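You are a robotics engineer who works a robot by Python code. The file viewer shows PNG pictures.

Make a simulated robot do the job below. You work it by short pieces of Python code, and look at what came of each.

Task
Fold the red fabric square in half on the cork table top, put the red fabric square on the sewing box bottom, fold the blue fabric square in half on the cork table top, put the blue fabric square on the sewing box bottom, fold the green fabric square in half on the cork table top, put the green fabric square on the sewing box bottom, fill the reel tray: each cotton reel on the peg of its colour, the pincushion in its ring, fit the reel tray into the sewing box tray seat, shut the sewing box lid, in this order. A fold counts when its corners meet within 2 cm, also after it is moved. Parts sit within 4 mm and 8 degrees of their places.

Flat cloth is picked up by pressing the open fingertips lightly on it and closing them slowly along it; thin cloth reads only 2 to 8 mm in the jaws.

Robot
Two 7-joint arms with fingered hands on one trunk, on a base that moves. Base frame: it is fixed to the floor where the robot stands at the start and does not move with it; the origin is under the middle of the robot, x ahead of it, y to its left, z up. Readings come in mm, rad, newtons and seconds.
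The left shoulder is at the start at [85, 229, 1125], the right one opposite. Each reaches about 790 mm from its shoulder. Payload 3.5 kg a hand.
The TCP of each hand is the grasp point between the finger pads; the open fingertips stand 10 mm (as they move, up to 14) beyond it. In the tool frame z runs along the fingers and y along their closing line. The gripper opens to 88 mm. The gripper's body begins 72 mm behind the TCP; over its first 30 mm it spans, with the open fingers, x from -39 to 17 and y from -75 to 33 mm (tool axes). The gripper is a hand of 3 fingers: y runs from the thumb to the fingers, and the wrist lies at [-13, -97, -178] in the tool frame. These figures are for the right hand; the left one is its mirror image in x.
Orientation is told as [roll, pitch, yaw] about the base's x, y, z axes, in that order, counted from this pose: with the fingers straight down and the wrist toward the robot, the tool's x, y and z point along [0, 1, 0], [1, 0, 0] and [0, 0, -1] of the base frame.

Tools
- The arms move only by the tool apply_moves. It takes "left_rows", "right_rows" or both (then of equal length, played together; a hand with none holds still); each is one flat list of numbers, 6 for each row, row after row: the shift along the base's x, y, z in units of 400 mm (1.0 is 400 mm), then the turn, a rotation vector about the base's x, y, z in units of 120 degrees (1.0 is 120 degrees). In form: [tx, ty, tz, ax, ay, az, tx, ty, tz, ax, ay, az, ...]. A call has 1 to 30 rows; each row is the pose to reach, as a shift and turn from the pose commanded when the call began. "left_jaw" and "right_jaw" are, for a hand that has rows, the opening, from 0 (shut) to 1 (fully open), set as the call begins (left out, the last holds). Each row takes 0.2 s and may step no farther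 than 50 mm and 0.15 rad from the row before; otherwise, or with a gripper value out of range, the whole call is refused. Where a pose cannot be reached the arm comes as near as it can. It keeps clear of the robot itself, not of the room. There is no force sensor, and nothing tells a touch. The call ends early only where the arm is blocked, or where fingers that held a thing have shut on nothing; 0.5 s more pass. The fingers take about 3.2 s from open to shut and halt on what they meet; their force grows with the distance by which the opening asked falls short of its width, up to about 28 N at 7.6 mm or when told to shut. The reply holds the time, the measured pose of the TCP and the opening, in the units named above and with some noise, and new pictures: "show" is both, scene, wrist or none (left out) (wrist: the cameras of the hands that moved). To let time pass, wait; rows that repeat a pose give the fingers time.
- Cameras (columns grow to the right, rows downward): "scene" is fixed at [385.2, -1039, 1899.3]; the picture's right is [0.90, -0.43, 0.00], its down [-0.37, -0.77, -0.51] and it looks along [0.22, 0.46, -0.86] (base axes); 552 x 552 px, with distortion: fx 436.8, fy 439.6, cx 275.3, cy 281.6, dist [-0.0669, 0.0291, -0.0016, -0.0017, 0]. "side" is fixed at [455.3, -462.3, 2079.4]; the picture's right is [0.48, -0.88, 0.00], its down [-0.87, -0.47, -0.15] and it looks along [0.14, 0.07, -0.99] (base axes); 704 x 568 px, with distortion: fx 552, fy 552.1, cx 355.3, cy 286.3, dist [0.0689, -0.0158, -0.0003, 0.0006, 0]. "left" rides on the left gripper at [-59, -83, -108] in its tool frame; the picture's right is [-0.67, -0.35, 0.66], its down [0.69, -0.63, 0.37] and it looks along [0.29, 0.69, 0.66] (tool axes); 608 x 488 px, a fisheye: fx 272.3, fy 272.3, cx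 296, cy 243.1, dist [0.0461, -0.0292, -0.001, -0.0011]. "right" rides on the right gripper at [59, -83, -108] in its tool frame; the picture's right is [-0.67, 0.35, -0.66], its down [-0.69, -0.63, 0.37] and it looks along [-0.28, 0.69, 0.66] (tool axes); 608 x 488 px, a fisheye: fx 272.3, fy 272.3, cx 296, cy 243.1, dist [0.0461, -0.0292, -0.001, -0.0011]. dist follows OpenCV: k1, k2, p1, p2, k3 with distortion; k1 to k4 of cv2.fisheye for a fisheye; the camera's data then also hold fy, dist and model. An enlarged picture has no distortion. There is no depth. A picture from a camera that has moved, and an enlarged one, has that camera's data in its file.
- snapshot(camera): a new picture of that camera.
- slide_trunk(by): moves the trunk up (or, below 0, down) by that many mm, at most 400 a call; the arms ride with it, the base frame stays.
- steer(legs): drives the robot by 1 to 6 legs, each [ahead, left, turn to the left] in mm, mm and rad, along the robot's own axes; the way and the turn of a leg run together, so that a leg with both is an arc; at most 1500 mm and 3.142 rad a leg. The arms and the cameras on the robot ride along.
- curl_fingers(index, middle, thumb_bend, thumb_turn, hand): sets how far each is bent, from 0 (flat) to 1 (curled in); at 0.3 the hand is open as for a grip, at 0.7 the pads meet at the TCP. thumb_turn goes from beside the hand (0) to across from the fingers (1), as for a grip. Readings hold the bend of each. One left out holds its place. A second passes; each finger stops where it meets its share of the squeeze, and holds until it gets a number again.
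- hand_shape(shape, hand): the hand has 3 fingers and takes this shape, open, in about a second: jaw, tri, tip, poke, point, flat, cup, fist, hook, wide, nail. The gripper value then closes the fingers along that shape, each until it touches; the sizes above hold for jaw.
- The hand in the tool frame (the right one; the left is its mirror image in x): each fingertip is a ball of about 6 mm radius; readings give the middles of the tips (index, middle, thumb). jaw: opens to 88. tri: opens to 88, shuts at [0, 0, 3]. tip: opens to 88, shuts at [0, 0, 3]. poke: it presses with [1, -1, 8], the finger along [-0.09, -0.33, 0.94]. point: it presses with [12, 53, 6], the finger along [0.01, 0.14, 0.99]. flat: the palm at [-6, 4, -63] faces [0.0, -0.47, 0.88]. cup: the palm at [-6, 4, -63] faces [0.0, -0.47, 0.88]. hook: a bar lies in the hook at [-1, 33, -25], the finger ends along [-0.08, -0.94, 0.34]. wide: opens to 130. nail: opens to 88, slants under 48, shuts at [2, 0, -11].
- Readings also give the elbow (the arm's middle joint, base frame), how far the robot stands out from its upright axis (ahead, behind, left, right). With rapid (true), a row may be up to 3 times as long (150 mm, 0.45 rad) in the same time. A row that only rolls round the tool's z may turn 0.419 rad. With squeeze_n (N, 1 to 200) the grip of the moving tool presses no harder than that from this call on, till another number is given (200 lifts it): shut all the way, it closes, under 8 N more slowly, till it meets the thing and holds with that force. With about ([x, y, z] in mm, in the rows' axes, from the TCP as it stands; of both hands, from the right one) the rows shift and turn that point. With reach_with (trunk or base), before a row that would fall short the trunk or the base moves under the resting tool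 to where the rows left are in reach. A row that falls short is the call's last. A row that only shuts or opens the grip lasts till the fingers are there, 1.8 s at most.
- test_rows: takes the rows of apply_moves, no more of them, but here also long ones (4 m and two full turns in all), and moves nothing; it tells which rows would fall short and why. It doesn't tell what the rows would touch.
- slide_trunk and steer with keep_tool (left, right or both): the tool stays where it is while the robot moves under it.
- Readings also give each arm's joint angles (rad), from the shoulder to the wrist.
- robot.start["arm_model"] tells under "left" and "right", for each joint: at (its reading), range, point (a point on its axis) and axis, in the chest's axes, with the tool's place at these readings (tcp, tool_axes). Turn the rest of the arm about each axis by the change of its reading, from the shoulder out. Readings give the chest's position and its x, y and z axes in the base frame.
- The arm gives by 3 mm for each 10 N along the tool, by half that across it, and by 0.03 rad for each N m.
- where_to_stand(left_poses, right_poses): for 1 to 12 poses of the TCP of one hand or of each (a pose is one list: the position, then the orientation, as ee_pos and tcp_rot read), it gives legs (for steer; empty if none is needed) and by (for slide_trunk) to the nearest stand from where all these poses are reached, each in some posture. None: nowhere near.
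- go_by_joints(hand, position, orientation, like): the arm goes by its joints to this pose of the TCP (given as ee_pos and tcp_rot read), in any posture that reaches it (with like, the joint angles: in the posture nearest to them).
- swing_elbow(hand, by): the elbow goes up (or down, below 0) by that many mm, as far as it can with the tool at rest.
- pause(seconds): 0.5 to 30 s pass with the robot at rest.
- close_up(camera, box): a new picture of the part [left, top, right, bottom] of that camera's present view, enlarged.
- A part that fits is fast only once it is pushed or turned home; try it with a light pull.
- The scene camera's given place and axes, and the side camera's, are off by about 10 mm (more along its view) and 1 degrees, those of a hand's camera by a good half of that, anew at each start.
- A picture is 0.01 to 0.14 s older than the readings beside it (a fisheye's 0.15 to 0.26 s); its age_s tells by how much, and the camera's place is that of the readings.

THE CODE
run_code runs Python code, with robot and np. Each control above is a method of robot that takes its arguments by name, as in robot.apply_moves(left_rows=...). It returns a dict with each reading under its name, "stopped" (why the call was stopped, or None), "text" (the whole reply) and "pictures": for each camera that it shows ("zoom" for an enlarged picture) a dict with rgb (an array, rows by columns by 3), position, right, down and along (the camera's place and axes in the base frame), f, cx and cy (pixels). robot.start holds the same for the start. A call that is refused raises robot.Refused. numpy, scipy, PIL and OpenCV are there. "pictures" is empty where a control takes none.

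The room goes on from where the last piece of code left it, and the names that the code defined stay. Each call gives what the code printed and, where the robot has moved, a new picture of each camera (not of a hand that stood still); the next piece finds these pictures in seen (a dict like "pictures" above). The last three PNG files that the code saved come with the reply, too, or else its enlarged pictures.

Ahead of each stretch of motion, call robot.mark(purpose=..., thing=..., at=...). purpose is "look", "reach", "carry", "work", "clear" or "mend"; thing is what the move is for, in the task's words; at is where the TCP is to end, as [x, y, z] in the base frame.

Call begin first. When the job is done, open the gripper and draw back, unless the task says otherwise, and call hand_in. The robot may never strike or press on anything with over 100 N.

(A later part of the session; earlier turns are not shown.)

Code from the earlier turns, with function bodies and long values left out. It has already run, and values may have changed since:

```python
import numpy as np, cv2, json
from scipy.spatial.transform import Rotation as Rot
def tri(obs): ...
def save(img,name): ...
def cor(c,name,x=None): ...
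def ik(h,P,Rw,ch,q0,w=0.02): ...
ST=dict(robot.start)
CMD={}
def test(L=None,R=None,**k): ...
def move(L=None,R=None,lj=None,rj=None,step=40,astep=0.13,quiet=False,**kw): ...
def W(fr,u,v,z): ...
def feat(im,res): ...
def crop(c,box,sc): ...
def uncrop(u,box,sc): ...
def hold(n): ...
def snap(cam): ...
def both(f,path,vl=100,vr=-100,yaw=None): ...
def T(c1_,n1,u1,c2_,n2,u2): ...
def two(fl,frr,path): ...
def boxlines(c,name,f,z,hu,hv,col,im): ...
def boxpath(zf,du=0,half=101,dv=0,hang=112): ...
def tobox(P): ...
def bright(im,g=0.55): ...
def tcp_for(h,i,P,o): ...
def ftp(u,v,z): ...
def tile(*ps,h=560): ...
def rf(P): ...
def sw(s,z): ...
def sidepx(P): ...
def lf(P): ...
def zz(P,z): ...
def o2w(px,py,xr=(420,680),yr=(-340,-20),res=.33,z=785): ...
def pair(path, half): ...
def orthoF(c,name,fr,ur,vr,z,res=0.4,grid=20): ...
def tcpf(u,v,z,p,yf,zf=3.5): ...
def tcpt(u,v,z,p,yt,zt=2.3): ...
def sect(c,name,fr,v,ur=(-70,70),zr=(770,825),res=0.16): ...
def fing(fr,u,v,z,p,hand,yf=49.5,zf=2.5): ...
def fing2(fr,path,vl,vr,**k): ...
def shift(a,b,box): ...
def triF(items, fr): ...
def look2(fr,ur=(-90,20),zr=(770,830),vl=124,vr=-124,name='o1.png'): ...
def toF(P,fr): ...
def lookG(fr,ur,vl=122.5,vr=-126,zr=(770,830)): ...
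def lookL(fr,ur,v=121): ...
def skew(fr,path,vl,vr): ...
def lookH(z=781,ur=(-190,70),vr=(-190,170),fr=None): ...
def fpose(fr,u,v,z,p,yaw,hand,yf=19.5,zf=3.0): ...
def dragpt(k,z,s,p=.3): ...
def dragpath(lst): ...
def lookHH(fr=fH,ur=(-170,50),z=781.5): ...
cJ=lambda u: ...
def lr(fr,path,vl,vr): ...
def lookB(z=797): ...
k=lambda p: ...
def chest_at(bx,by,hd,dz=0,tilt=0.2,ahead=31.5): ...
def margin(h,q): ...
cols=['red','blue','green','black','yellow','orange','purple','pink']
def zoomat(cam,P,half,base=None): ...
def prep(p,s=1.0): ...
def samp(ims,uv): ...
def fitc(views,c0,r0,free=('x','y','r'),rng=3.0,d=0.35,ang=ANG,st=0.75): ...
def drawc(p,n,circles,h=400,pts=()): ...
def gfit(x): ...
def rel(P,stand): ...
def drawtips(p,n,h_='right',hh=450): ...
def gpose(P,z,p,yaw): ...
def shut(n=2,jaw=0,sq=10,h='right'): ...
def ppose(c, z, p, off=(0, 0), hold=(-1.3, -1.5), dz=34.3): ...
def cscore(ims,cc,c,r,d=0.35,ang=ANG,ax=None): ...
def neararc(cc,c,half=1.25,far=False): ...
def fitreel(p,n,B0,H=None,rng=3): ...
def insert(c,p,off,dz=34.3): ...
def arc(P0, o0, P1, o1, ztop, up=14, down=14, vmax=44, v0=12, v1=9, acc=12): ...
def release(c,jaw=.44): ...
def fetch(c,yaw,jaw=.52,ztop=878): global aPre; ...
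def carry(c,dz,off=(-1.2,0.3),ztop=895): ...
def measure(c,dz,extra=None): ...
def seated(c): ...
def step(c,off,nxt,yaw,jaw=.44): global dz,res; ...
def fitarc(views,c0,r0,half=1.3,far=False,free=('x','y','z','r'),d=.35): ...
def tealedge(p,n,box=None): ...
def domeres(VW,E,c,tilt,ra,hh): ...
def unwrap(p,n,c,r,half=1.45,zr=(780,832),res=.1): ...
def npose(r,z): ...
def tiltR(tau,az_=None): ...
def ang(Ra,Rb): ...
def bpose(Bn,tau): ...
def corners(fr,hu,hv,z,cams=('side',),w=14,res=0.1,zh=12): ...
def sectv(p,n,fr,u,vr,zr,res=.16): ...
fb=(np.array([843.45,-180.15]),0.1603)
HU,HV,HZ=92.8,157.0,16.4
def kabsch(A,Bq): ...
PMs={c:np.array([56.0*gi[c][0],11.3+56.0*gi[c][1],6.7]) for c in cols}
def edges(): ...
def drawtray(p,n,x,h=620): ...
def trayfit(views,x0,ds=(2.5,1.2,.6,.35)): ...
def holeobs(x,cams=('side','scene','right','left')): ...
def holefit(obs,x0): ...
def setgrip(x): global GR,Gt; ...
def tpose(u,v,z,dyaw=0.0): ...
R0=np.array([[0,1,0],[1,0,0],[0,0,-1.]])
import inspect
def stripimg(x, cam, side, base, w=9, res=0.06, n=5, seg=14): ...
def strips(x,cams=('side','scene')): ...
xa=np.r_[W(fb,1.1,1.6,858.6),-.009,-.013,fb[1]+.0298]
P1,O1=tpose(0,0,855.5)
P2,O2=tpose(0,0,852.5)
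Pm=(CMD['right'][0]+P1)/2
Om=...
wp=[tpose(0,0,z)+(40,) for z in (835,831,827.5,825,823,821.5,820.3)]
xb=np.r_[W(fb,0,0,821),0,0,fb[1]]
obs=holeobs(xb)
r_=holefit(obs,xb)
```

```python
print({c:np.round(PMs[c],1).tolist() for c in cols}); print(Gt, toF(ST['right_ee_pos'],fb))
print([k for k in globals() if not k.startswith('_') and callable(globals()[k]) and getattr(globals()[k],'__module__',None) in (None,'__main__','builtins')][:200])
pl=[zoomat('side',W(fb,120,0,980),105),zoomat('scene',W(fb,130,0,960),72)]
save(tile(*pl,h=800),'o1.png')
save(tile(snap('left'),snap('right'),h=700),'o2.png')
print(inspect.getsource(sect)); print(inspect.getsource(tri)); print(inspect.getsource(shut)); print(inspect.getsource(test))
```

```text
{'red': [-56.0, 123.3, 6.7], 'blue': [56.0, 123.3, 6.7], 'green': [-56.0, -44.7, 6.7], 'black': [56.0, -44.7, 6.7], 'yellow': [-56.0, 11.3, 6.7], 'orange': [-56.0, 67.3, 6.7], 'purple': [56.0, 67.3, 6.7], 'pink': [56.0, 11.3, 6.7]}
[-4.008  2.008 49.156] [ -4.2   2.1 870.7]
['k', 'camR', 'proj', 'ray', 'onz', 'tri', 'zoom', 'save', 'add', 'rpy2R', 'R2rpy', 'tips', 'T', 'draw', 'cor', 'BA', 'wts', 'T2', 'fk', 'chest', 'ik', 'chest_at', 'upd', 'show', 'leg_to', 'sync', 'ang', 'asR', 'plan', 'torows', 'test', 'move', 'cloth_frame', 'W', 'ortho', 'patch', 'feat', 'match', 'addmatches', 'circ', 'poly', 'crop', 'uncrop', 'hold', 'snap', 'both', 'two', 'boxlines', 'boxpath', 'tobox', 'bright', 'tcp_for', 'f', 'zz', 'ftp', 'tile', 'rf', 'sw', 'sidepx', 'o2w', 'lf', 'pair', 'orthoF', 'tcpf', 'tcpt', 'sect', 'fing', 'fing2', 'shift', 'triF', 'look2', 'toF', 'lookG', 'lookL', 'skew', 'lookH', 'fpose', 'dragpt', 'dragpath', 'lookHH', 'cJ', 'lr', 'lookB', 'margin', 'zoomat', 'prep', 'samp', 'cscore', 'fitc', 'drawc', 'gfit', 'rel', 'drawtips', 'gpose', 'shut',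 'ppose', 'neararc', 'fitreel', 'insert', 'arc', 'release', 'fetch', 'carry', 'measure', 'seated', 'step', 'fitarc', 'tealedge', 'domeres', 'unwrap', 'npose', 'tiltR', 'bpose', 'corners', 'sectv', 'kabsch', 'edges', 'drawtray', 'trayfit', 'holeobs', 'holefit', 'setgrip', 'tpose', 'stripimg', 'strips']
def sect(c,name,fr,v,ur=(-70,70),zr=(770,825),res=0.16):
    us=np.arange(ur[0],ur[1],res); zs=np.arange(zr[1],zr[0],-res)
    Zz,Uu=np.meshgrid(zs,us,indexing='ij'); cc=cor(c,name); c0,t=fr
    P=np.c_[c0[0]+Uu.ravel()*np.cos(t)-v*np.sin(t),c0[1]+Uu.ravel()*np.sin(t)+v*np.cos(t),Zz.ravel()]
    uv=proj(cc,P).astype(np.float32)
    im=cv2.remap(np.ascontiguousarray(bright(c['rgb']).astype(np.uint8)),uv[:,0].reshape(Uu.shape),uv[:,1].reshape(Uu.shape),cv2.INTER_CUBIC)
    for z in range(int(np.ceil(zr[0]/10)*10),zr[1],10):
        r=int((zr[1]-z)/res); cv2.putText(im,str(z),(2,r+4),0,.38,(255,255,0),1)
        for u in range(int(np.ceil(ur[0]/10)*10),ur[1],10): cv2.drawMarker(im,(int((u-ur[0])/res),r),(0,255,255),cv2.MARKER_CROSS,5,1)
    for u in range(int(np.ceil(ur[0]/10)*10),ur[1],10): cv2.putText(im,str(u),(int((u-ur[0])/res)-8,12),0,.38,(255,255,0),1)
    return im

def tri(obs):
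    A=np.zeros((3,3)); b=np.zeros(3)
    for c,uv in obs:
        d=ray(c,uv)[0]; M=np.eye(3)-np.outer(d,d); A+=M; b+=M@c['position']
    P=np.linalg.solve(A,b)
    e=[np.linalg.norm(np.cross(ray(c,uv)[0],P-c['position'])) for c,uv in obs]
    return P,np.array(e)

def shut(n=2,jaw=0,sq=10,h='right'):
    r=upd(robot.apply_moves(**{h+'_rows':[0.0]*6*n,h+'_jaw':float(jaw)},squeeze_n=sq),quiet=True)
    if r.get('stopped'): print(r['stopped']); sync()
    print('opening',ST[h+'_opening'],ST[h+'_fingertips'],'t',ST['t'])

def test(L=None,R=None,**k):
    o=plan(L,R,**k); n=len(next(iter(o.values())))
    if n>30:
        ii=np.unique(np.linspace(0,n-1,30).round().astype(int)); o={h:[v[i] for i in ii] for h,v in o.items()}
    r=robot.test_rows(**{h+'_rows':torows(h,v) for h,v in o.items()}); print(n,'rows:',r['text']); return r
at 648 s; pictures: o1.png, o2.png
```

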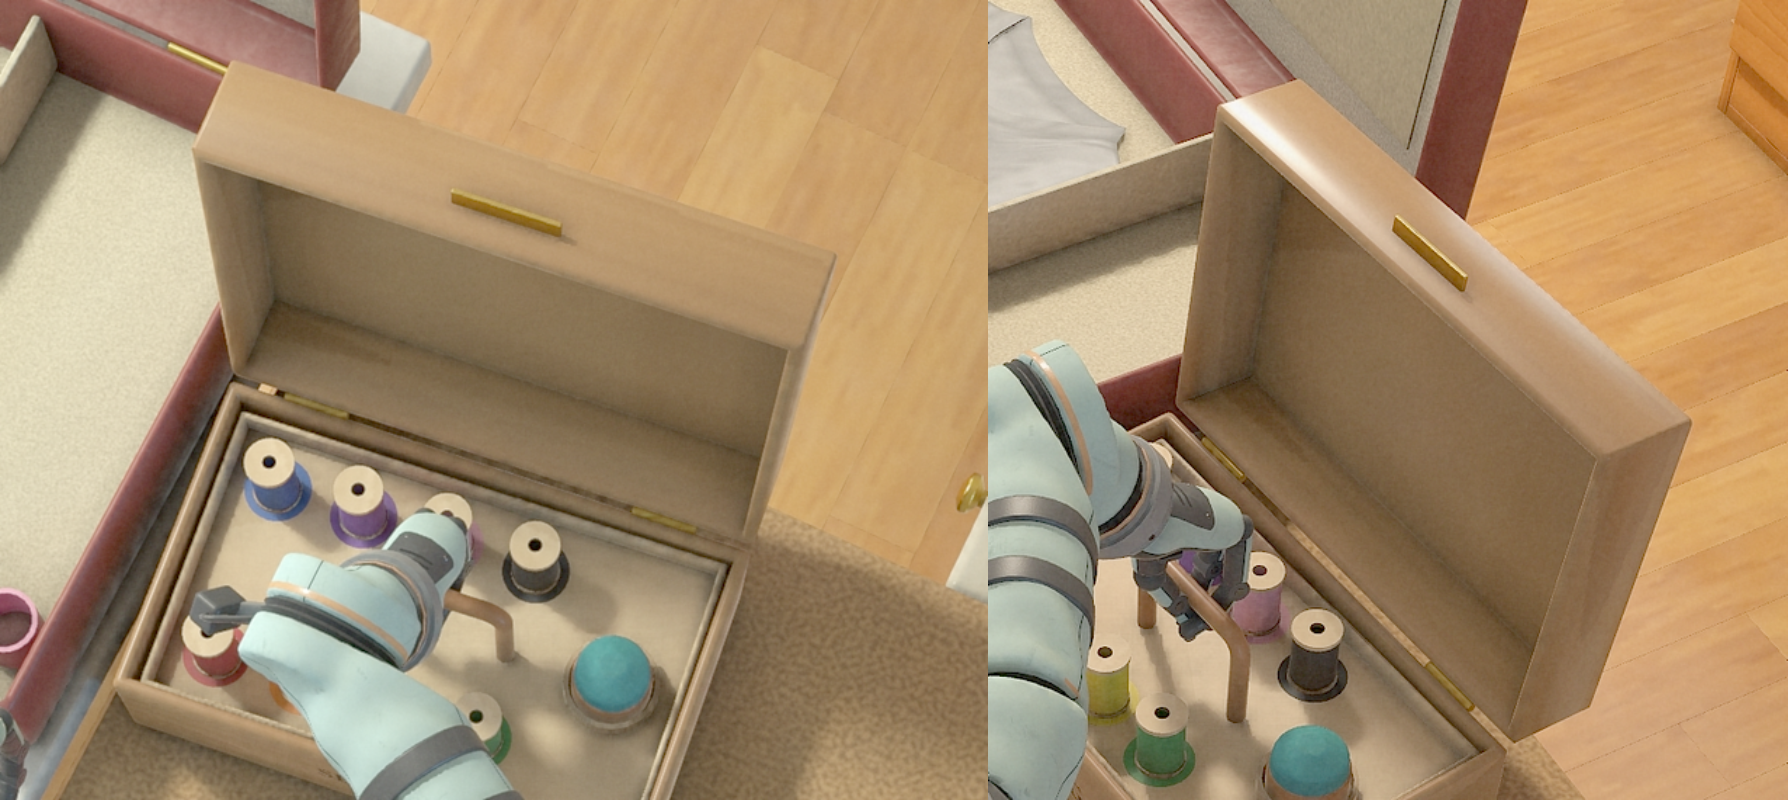

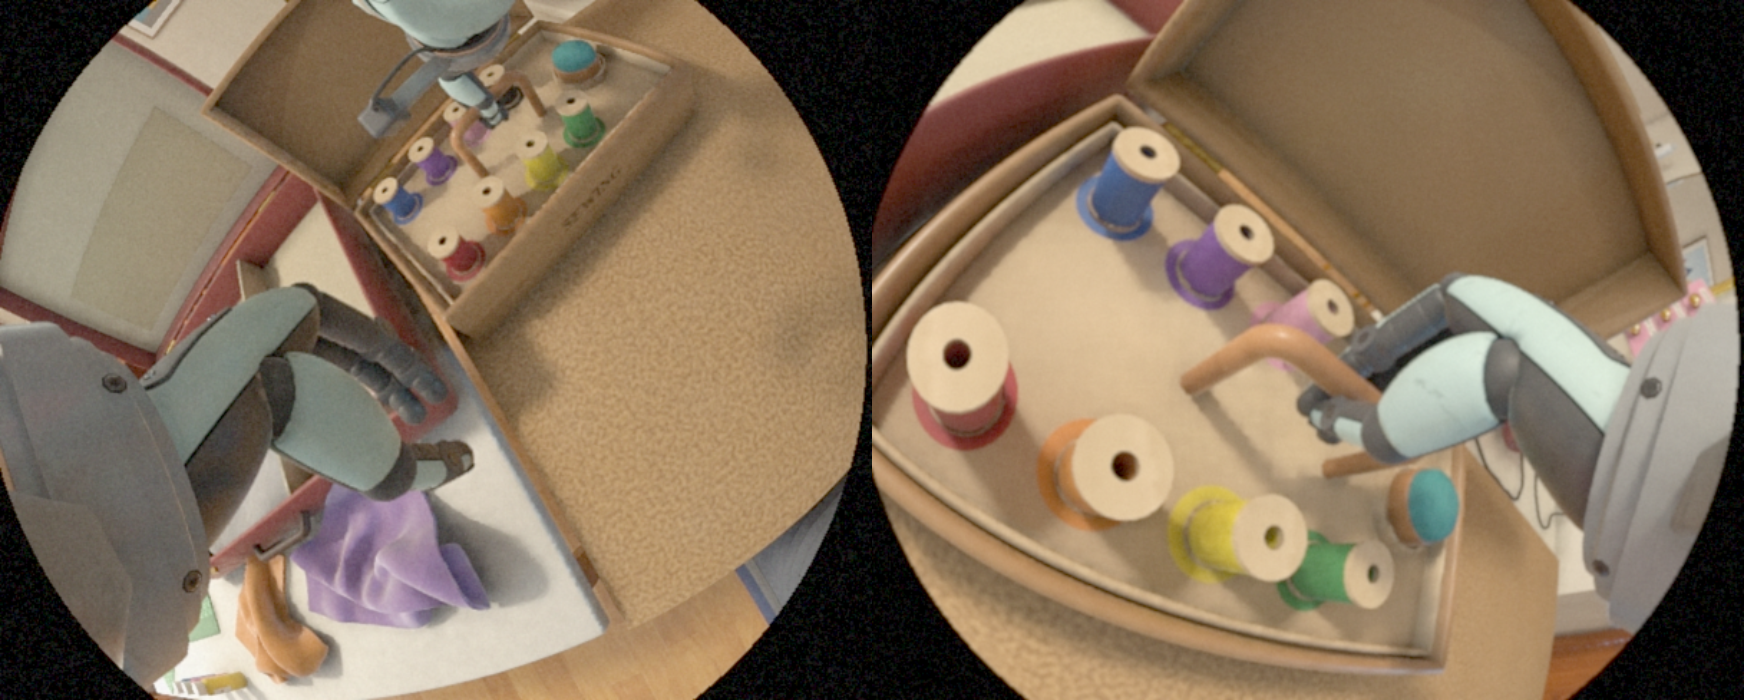

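```python
print([p['rgb'].shape for p in pl])
sA=800/pl[0]['rgb'].shape[0]; sB=800/pl[1]['rgb'].shape[0]; wA=int(pl[0]['rgb'].shape[1]*sA)
print(wA)
pts={'nl':((193,153),(1219,108)),'fl':((232,62),(1298,80)),'nr':((797,349),(1603,457)),'fr':((837,255),(1692,421)),
'tabL':((453,190),(1396,217)),'tabR':((563,225),(1468,276)),'tbL':((451,201),(1393,231)),'tbR':((560,236),(1465,291)),
'h1':((285,396),(1205,439)),'h2':((349,415),(1242,477)),'h3':((633,512),(1425,661)),'h4':((696,530),(1473,708))}
LP={}
for k_,(a,b) in pts.items():
    P,e=tri([(cor(pl[0],'side'),np.array([a])/sA),(cor(pl[1],'scene'),(np.array([b])-[wA,0])/sB)]); LP[k_]=toF(P,fb); print(k_,LP[k_],e)
ps=zoomat('scene',W(fb,130,-168,950),52)
save(sect(ps,'scene',fb,-168,(60,220),(820,1080),res=.27),'o1.png')
pa=zoomat('side',W(fb,135,0,1058),22); pb=zoomat('scene',W(fb,135,0,1058),20)
save(tile(pa,pb,h=700),'o2.png')
```

```text
[(570, 704, 3), (552, 552, 3)]
988
nl [ 127.5  167.4 1052.4] [0.784 0.784]
fl [ 184.8  168.4 1047.5] [0.078 0.078]
nr [ 125.8 -164.2 1053.8] [0.408 0.408]
fr [ 183.6 -167.2 1050.4] [0.136 0.136]
tabL [ 146.    30.3 1061.6] [0.28 0.28]
tabR [ 145.2  -30.3 1064.3] [0.333 0.333]
tbL [ 145.8   31.5 1051.8] [0.117 0.117]
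tbR [ 145.6  -29.  1053.5] [0.819 0.819]
h1 [104.7 133.2 849.6] [0.435 0.435]
h2 [104.   91.7 851.7] [0.561 0.561]
h3 [ 99.9 -93.  857.2] [0.013 0.013]
h4 [ 104.9 -132.1  850.2] [0.305 0.305]
at 648 s; pictures: o1.png, o2.png
```

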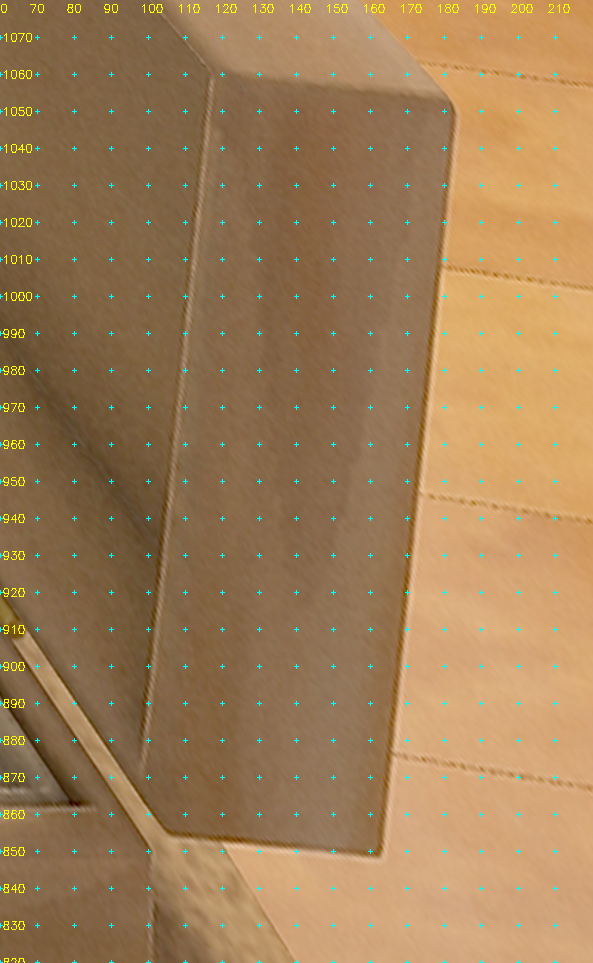

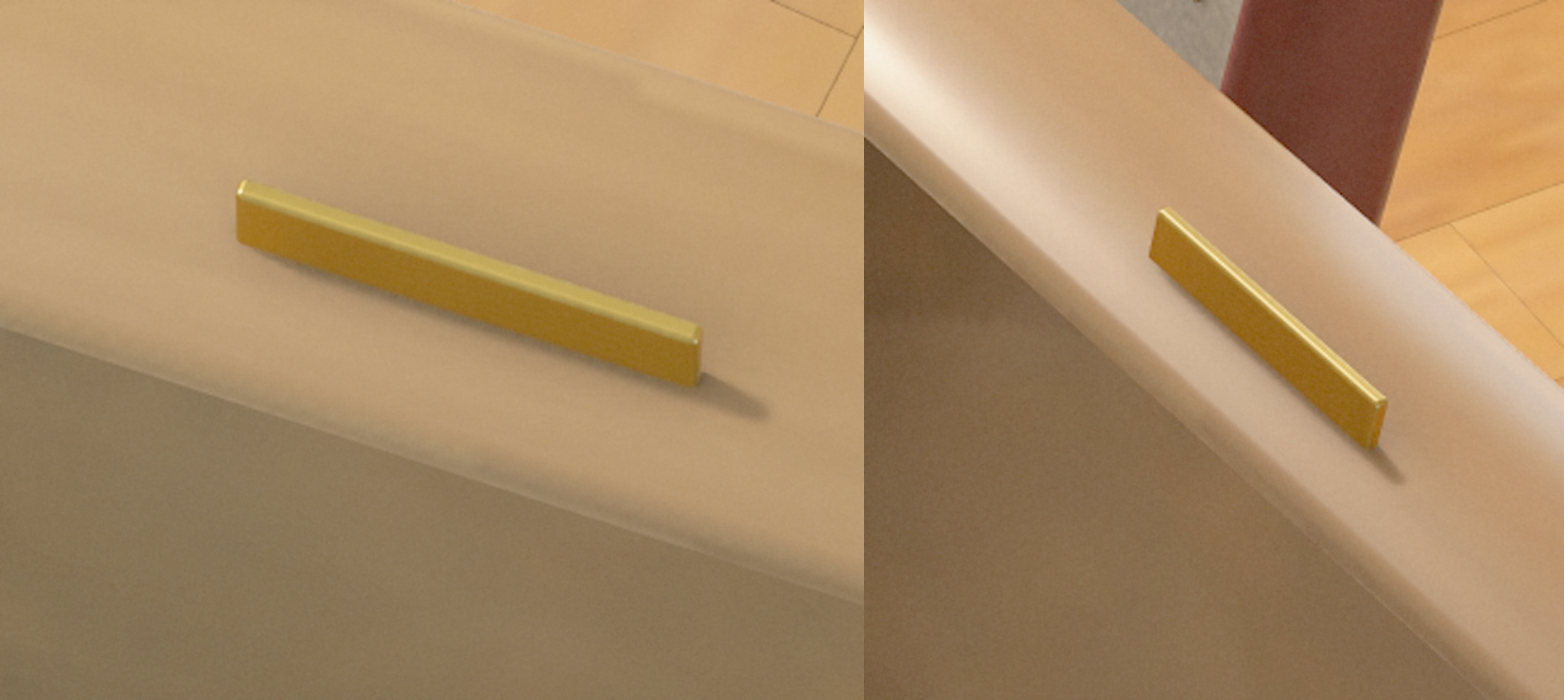

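```python
HH=np.array([104.5,850.])
def lidpt(th,a,b,v=0):
    t=np.radians(th); uz=HH+a*np.array([-np.cos(t),np.sin(t)])+b*np.array([np.sin(t),np.cos(t)]); return W(fb,uz[0],v,uz[1])
def lidR(pitch,yaw=0,spin=0):
    return Rot.from_euler('z',fb[1]).as_matrix()@Rot.from_euler('y',np.radians(pitch)).as_matrix()@R0@Rot.from_euler('zy',[yaw,spin]).as_matrix()
print(lidR(-60).round(2))
def scan(h,bx,by,hd,v,p0,dz=0,tilt=.2,ahead=34):
    ch=chest_at(bx,by,hd,dz+3,tilt,ahead); q=np.array(ST[h+'_joint angles']); out=[]
    for th,p in ((95.6,p0),(80,min(p0,-12)),(60,-30),(40,-48),(20,-58),(0,-62)):
        q,e,el=ik(h,lidpt(th,216,21,v),lidR(p),ch,q); out.append((round(e,1),round(q[3],2),round(margin(h,q),2)))
    return out
for h,v in (('right',-15),('left',15)):
    for bx,by,hd in ((189,-330,.134),(189,-330,0),(195,-330,-.1),(190,-200,.134),(185,-100,.134),(185,0,.134),(180,-200,.35),(175,-100,.35),(190,-420,0)):
        for p0 in (0,-10):
            print(h,bx,by,hd,p0,scan(h,bx,by,hd,v,p0))
save(tile(zoomat('side',[400,-200,500],150),zoomat('scene',[400,-300,500],150),h=750),'o1.png')
```

```text
oat64(1.32), np.float64(1.19)), (np.float64(0.0), np.float64(1.93), np.float64(0.58)), (np.float64(0.0), np.float64(2.24), np.float64(0.28)), (np.float64(0.0), np.float64(2.27), np.float64(0.25)), (np.float64(0.0), np.float64(2.12), np.float64(0.4))]
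right 175 -100 0.35 0 [(np.float64(0.0), np.float64(0.65), np.float64(0.62)), (np.float64(0.0), np.float64(1.44), np.float64(1.07)), (np.float64(0.0), np.float64(2.02), np.float64(0.49)), (np.float64(0.0), np.float64(2.33), np.float64(0.18)), (np.float64(0.0), np.float64(2.36), np.float64(0.15)), (np.float64(0.0), np.float64(2.2), np.float64(0.31))]
right 175 -100 0.35 -10 [(np.float64(0.0), np.float64(1.0), np.float64(0.97)), (np.float64(0.0), np.float64(1.44), np.float64(1.07)), (np.float64(0.0), np.float64(2.02), np.float64(0.49)), (np.float64(0.0), np.float64(2.33), np.float64(0.18)), (np.float64(0.0), np.float64(2.36), np.float64(0.15)), (np.float64(0.0), np.float64(2.2), np.float64(0.31))]
right 190 -420 0 0 [(np.float64(154.5), np.float64(0.2), np.float64(0.16)), (np.float64(83.8), np.float64(0.2), np.float64(0.16)), (np.float64(0.0), np.float64(0.46), np.float64(0.24)), (np.float64(0.0), np.float64(1.17), np.float64(0.37)), (np.float64(0.0), np.float64(1.26), np.float64(0.31)), (np.float64(0.0), np.float64(1.11), np.float64(0.24))]
right 190 -420 0 -10 [(np.float64(132.9), np.float64(0.2), np.float64(0.16)), (np.float64(83.8), np.float64(0.2), np.float64(0.16)), (np.float64(0.0), np.float64(0.46), np.float64(0.24)), (np.float64(0.0), np.float64(1.17), np.float64(0.37)), (np.float64(0.0), np.float64(1.26), np.float64(0.31)), (np.float64(0.0), np.float64(1.11), np.float64(0.24))]
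left 189 -330 0.134 0 [(np.float64(52.1), np.float64(0.2), np.float64(0.16)), (np.float64(0.0), np.float64(0.84), np.float64(0.8)), (np.float64(0.0), np.float64(1.62), np.float64(0.89)), (np.float64(0.0), np.float64(1.96), np.float64(0.55)), (np.float64(0.0), np.float64(2.02), np.float64(0.49)), (np.float64(0.0), np.float64(1.89), np.float64(0.62))]
left 189 -330 0.134 -10 [(np.float64(26.1), np.float64(0.2), np.float64(0.16)), (np.float64(0.0), np.float64(0.84), np.float64(0.8)), (np.float64(0.0), np.float64(1.62), np.float64(0.89)), (np.float64(0.0), np.float64(1.96), np.float64(0.55)), (np.float64(0.0), np.float64(2.02), np.float64(0.49)), (np.float64(0.0), np.float64(1.89), np.float64(0.62))]
left 189 -330 0 0 [(np.float64(24.7), np.float64(0.2), np.float64(0.16)), (np.float64(0.0), np.float64(1.13), np.float64(1.09)), (np.float64(0.0), np.float64(1.79), np.float64(0.73)), (np.float64(0.0), np.float64(2.1), np.float64(0.41)), (np.float64(0.0), np.float64(2.14), np.float64(0.37)), (np.float64(0.0), np.float64(2.0), np.float64(0.51))]
left 189 -330 0 -10 [(np.float64(0.0), np.float64(0.37), np.float64(0.33)), (np.float64(0.0), np.float64(1.13), np.float64(1.09)), (np.float64(0.0), np.float64(1.79), np.float64(0.73)), (np.float64(0.0), np.float64(2.1), np.float64(0.41)), (np.float64(0.0), np.float64(2.14), np.float64(0.37)), (np.float64(0.0), np.float64(2.0), np.float64(0.51))]
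left 195 -330 -0.1 0 [(np.float64(0.3), np.float64(0.2), np.float64(0.16)), (np.float64(0.0), np.float64(1.33), np.float64(1.19)), (np.float64(0.0), np.float64(1.93), np.float64(0.59)), (np.float64(0.0), np.float64(2.22), np.float64(0.3)), (np.float64(0.0), np.float64(2.24), np.float64(0.27)), (np.float64(0.0), np.float64(2.09), np.float64(0.42))]
left 195 -330 -0.1 -10 [(np.float64(0.0), np.float64(0.85), np.float64(0.81)), (np.float64(0.0), np.float64(1.33), np.float64(1.19)), (np.float64(0.0), np.float64(1.93), np.float64(0.59)), (np.float64(0.0), np.float64(2.22), np.float64(0.3)), (np.float64(0.0), np.float64(2.24), np.float64(0.27)), (np.float64(0.0), np.float64(2.09), np.float64(0.42))]
left 190 -200 0.134 0 [(np.float64(71.9), np.float64(0.2), np.float64(0.16)), (np.float64(0.0), np.float64(0.26), np.float64(0.22)), (np.float64(0.0), np.float64(1.39), np.float64(0.73)), (np.float64(0.0), np.float64(1.72), np.float64(0.56)), (np.float64(0.0), np.float64(1.76), np.float64(0.52)), (np.float64(0.0), np.float64(1.62), np.float64(0.5))]
left 190 -200 0.134 -10 [(np.float64(48.0), np.float64(0.2), np.float64(0.16)), (np.float64(0.0), np.float64(0.26), np.float64(0.22)), (np.float64(0.0), np.float64(1.39), np.float64(0.73)), (np.float64(0.0), np.float64(1.72), np.float64(0.56)), (np.float64(0.0), np.float64(1.76), np.float64(0.52)), (np.float64(0.0), np.float64(1.62), np.float64(0.5))]
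left 185 -100 0.134 0 [(np.float64(105.1), np.float64(0.2), np.float64(0.16)), (np.float64(39.0), np.float64(0.2), np.float64(0.16)), (np.float64(0.0), np.float64(0.99), np.float64(0.49)), (np.float64(0.0), np.float64(1.37), np.float64(0.39)), (np.float64(0.0), np.float64(1.4), np.float64(0.31)), (np.float64(0.0), np.float64(1.24), np.float64(0.25))]
left 185 -100 0.134 -10 [(np.float64(83.5), np.float64(0.2), np.float64(0.16)), (np.float64(39.0), np.float64(0.2), np.float64(0.16)), (np.float64(0.0), np.float64(0.99), np.float64(0.49)), (np.float64(0.0), np.float64(1.37), np.float64(0.39)), (np.float64(0.0), np.float64(1.4), np.float64(0.31)), (np.float64(0.0), np.float64(1.24), np.float64(0.25))]
left 185 0 0.134 0 [(np.float64(144.3), np.float64(0.2), np.float64(0.16)), (np.float64(84.8), np.float64(0.2), np.float64(0.16)), (np.float64(15.7), np.float64(0.2), np.float64(0.03)), (np.float64(0.0), np.float64(0.79), np.float64(0.12)), (np.float64(0.0), np.float64(0.82), np.float64(0.02)), (np.float64(19.7), np.float64(0.82), np.float64(0.02))]
left 185 0 0.134 -10 [(np.float64(125.2), np.float64(0.2), np.float64(0.16)), (np.float64(84.8), np.float64(0.2), np.float64(0.16)), (np.float64(15.7), np.float64(0.2), np.float64(0.03)), (np.float64(0.0), np.float64(0.79), np.float64(0.12)), (np.float64(0.0), np.float64(0.82), np.float64(0.02)), (np.float64(19.7), np.float64(0.82), np.float64(0.02))]
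left 180 -200 0.35 0 [(np.float64(125.6), np.float64(0.2), np.float64(0.16)), (np.float64(53.1), np.float64(0.2), np.float64(0.16)), (np.float64(0.0), np.float64(0.96), np.float64(0.47)), (np.float64(0.0), np.float64(1.42), np.float64(0.45)), (np.float64(0.0), np.float64(1.5), np.float64(0.39)), (np.float64(0.0), np.float64(1.37), np.float64(0.35))]
left 180 -200 0.35 -10 [(np.float64(102.9), np.float64(0.2), np.float64(0.16)), (np.float64(53.1), np.float64(0.2), np.float64(0.16)), (np.float64(0.0), np.float64(0.96), np.float64(0.47)), (np.float64(0.0), np.float64(1.42), np.float64(0.45)), (np.float64(0.0), np.float64(1.5), np.float64(0.39)), (np.float64(0.0), np.float64(1.37), np.float64(0.35))]
left 175 -100 0.35 0 [(np.float64(157.7), np.float64(0.2), np.float64(0.16)), (np.float64(90.6), np.float64(0.2), np.float64(0.14)), (np.float64(8.9), np.float64(0.24), np.float64(0.02)), (np.float64(0.0), np.float64(1.0), np.float64(0.19)), (np.float64(0.0), np.float64(1.08), np.float64(0.12)), (np.float64(0.0), np.float64(0.9), np.float64(0.03))]
left 175 -100 0.35 -10 [(np.float64(137.0), np.float64(0.2), np.float64(0.16)), (np.float64(90.6), np.float64(0.2), np.float64(0.14)), (np.float64(8.9), np.float64(0.24), np.float64(0.02)), (np.float64(0.0), np.float64(1.0), np.float64(0.19)), (np.float64(0.0), np.float64(1.08), np.float64(0.12)), (np.float64(0.0), np.float64(0.9), np.float64(0.03))]
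left 190 -420 0 0 [(np.float64(23.4), np.float64(0.2), np.float64(0.16)), (np.float64(56.5), np.float64(0.05), np.float64(0.02)), (np.float64(168.7), np.float64(0.05), np.float64(0.02)), (np.float64(263.4), np.float64(0.05), np.float64(0.02)), (np.float64(257.0), np.float64(0.05), np.float64(0.02)), (np.float64(0.0), np.float64(2.07), np.float64(0.44))]
left 190 -420 0 -10 [(np.float64(0.0), np.float64(0.44), np.float64(0.41)), (np.float64(0.0), np.float64(1.15), np.float64(1.12)), (np.float64(0.0), np.float64(1.83), np.float64(0.69)), (np.float64(0.0), np.float64(2.16), np.float64(0.35)), (np.float64(0.0), np.float64(2.21), np.float64(0.3)), (np.float64(0.0), np.float64(2.07), np.float64(0.44))]
at 648 s; pictures: o1.png
```

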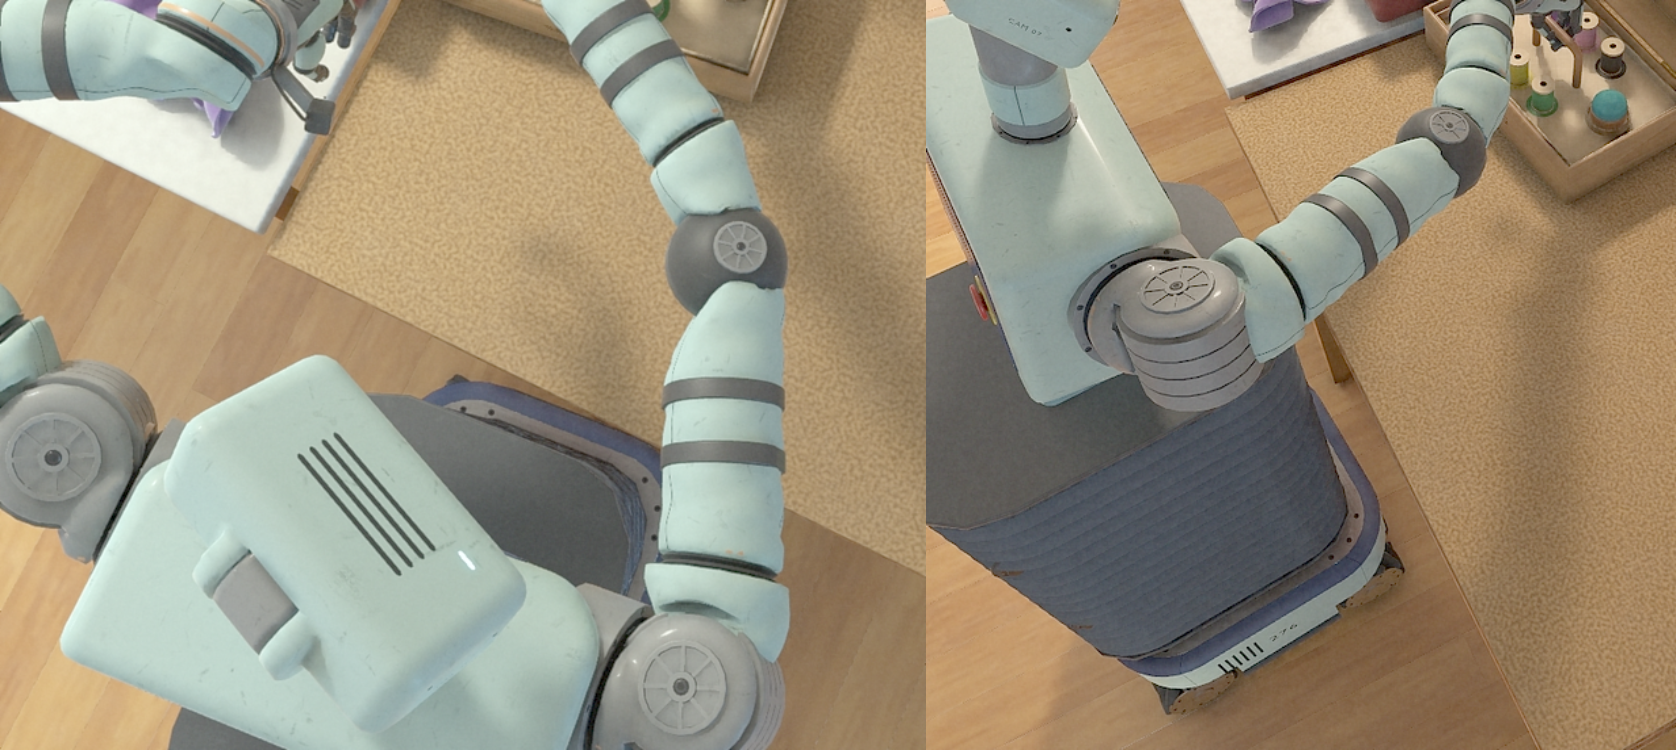

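```python
fw=((0.,0.),0.)
pa=zoomat('side',[330,-300,500],140); pb=zoomat('scene',[330,-330,450],140)
ims=[]
for z in (60,780):
    ims.append(orthoF(pa,'side',fw,(100,560),(-700,60),z,1.0,grid=50))
save(np.vstack(ims),'o1.png')
ims=[]
for z in (0,780):
    ims.append(orthoF(pb,'scene',fw,(100,560),(-700,60),z,1.0,grid=50))
save(np.vstack(ims),'o2.png')
```

```text
at 648 s; pictures: o1.png, o2.png
```

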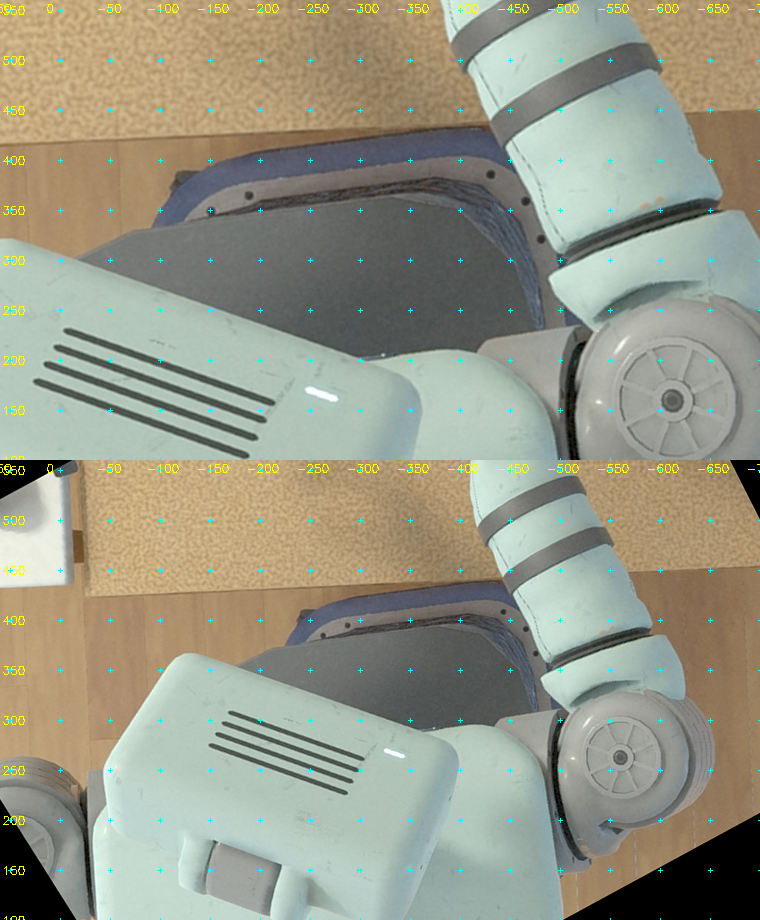

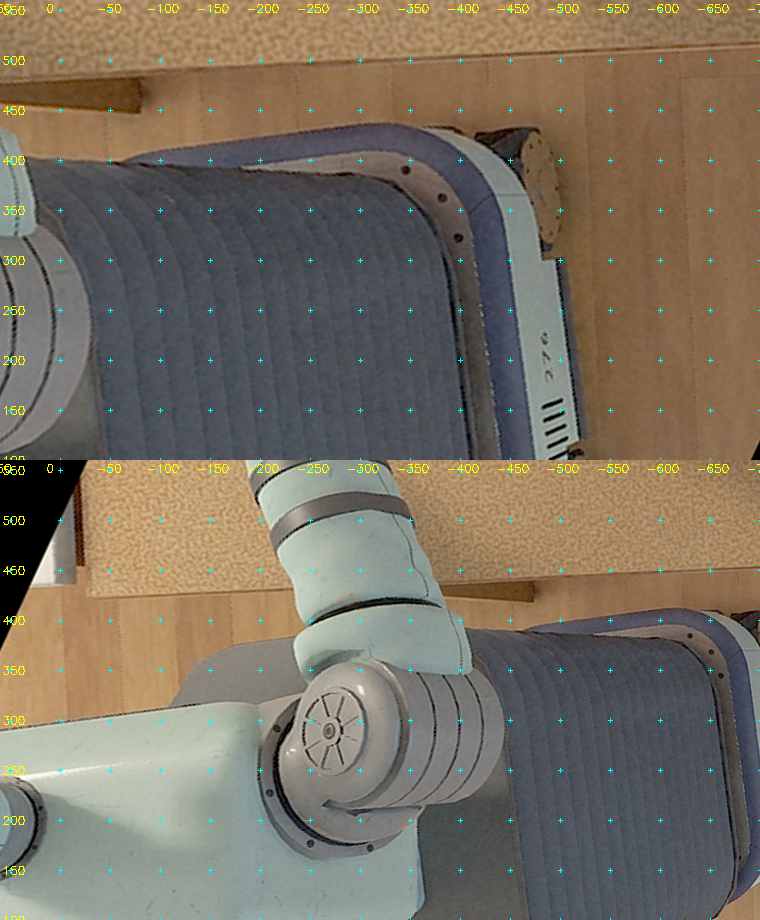

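```python
P0,O0=CMD['right']; eu=np.array([np.cos(fb[1]),np.sin(fb[1]),0])
Pa=P0+eu*1.5+[0,0,1.5]; Pb=P0+eu*3.2+[0,0,2]
rest=np.array([625,-510,985.])
robot.mark(purpose='clear',thing='reel tray',at=[float(v) for v in rest])
move(R=[(P0+[0,0,1],O0),(Pa,O0),(Pa+eu*.8,O0),(Pb,O0),(Pb,O0)],rj=.38,quiet=True)
print(ST['right_opening'],ST['right_fingertips'])
save(tile(zoomat('scene',W(fb,0,0,875),20),zoomat('left',W(fb,0,0,875),45),h=700),'o1.png')
```

```text
right err [ 0.668 -0.303 -0.256] ang 0.008
MSG ["right joints allow a turn about the tool's z of: [0.175, -1.222]"]
31.5 [[5.1, 23.3, 3.8], [-10.5, 21.8, 3.1], [0.2, -23.2, 3.3]]
at 650 s; pictures: scene, right, side, o1.png
```

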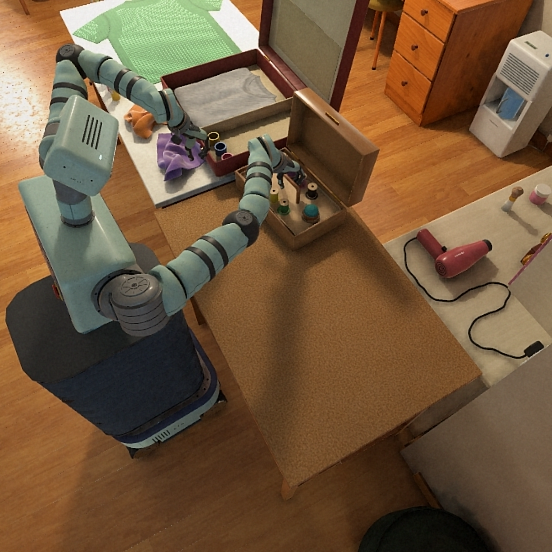

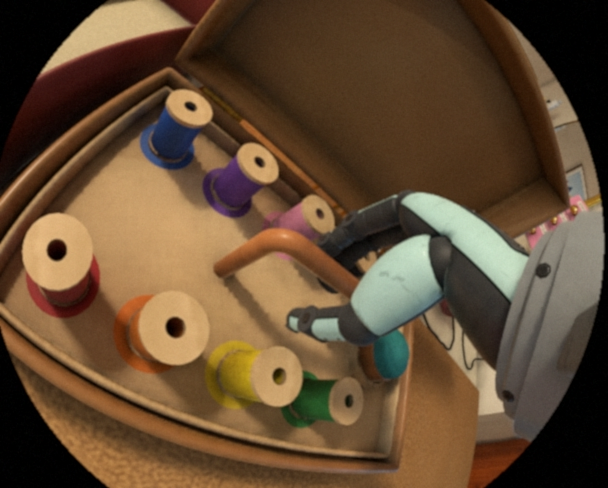

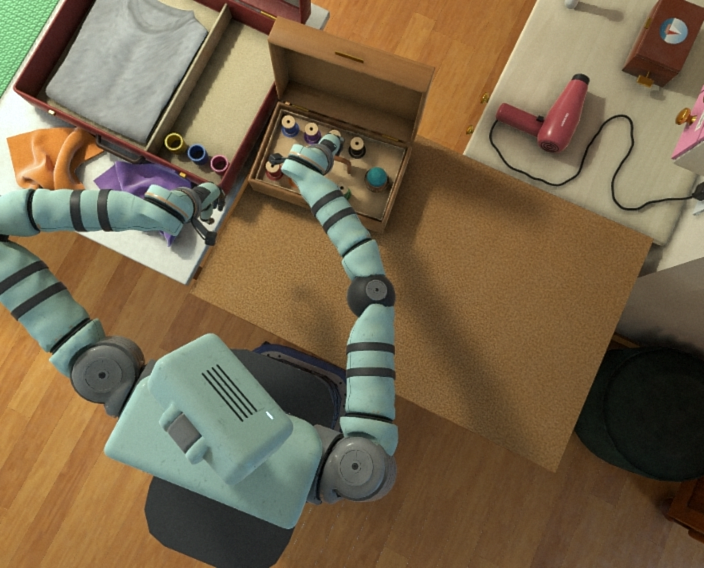

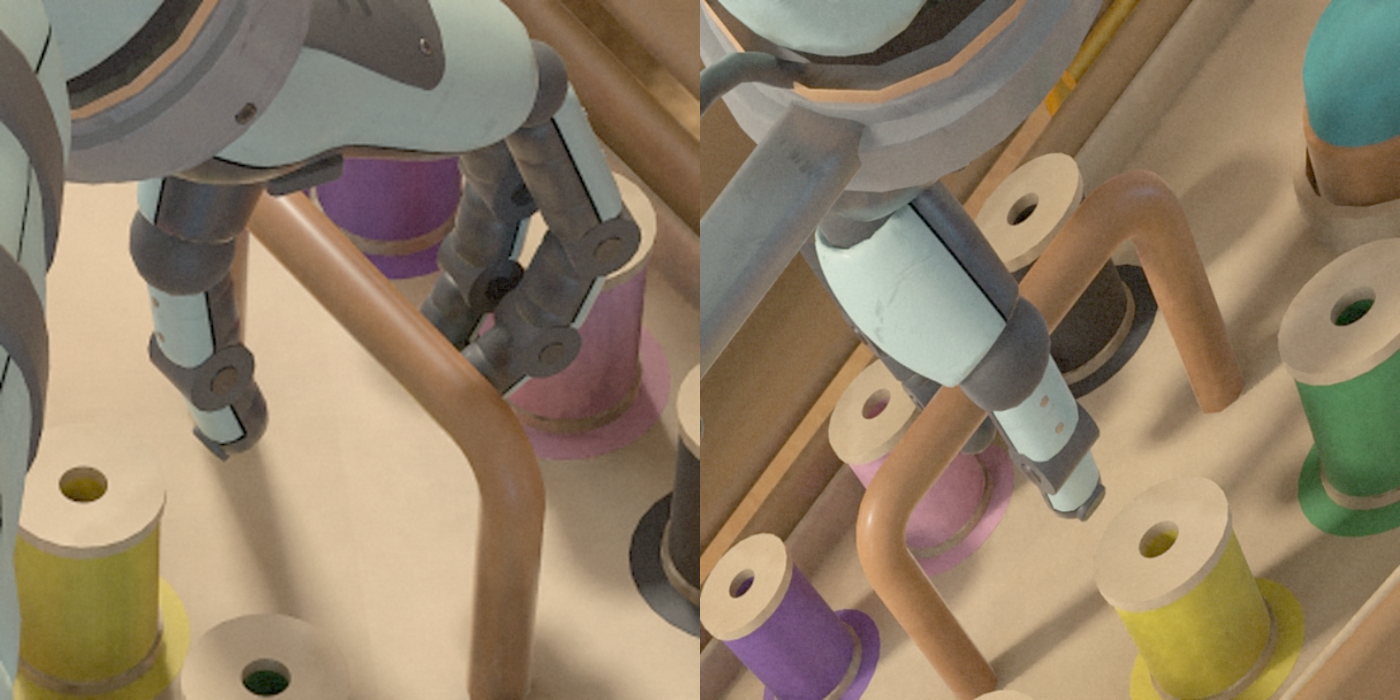

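```python
P0,O0=CMD['right']
wp=arc(P0,O0,rest,[0,.1,.134],ztop=985,up=42,down=0,v0=10,v1=14)
r=test(R=wp)
if 'every row' in r['text']:
    move(R=wp)
xb=np.r_[W(fb,0,0,823.5),0,0,fb[1]]
save(strips(xb),'o1.png')
save(tile(zoomat('side',W(fb,0,0,850),68),zoomat('scene',W(fb,0,0,850),55),h=800),'o2.png')
```

```text
14 rows: every row is in reach
right fingertips at the last pose, as now bent (base frame): [[647.0, -502.0, 980.0], [648.0, -517.0, 980.0], [602.0, -513.0, 984.0]]
right err [ 0.5  0.  -0.7] ang 0.005
MSG ["right joints allow a turn about the tool's z of: [0.698, -1.92]"]
left [595.5, -52.8, 975.1] [0.002, 0.201, 0.127] open 19.9 q [ 1.87  1.53 -1.5   2.32  1.84 -1.47  1.68] el [358.0, 178.0, 1210.0] tips [[-4.7, 15.5, 3.5], [9.1, 15.6, 2.7], [0.4, -17.2, 1.5]]
right [625.5, -510.0, 984.3] [0.0, 0.101, 0.129] open 33.1 q [ 1.23  1.55 -0.71  2.48  1.87 -1.77  1.82] el [468.0, -809.0, 1148.0] tips [[5.1, 23.3, 3.8], [-9.9, 23.1, 3.3], [0.2, -23.2, 3.3]]
t 653.6 base [189.2, -330.4, 0.134] chest [222.5, -327.7, 1102.6] [ 0.972  0.128 -0.198] [-183.0, 272.0]
at 654 s; pictures: scene, right, side, o1.png, o2.png
```

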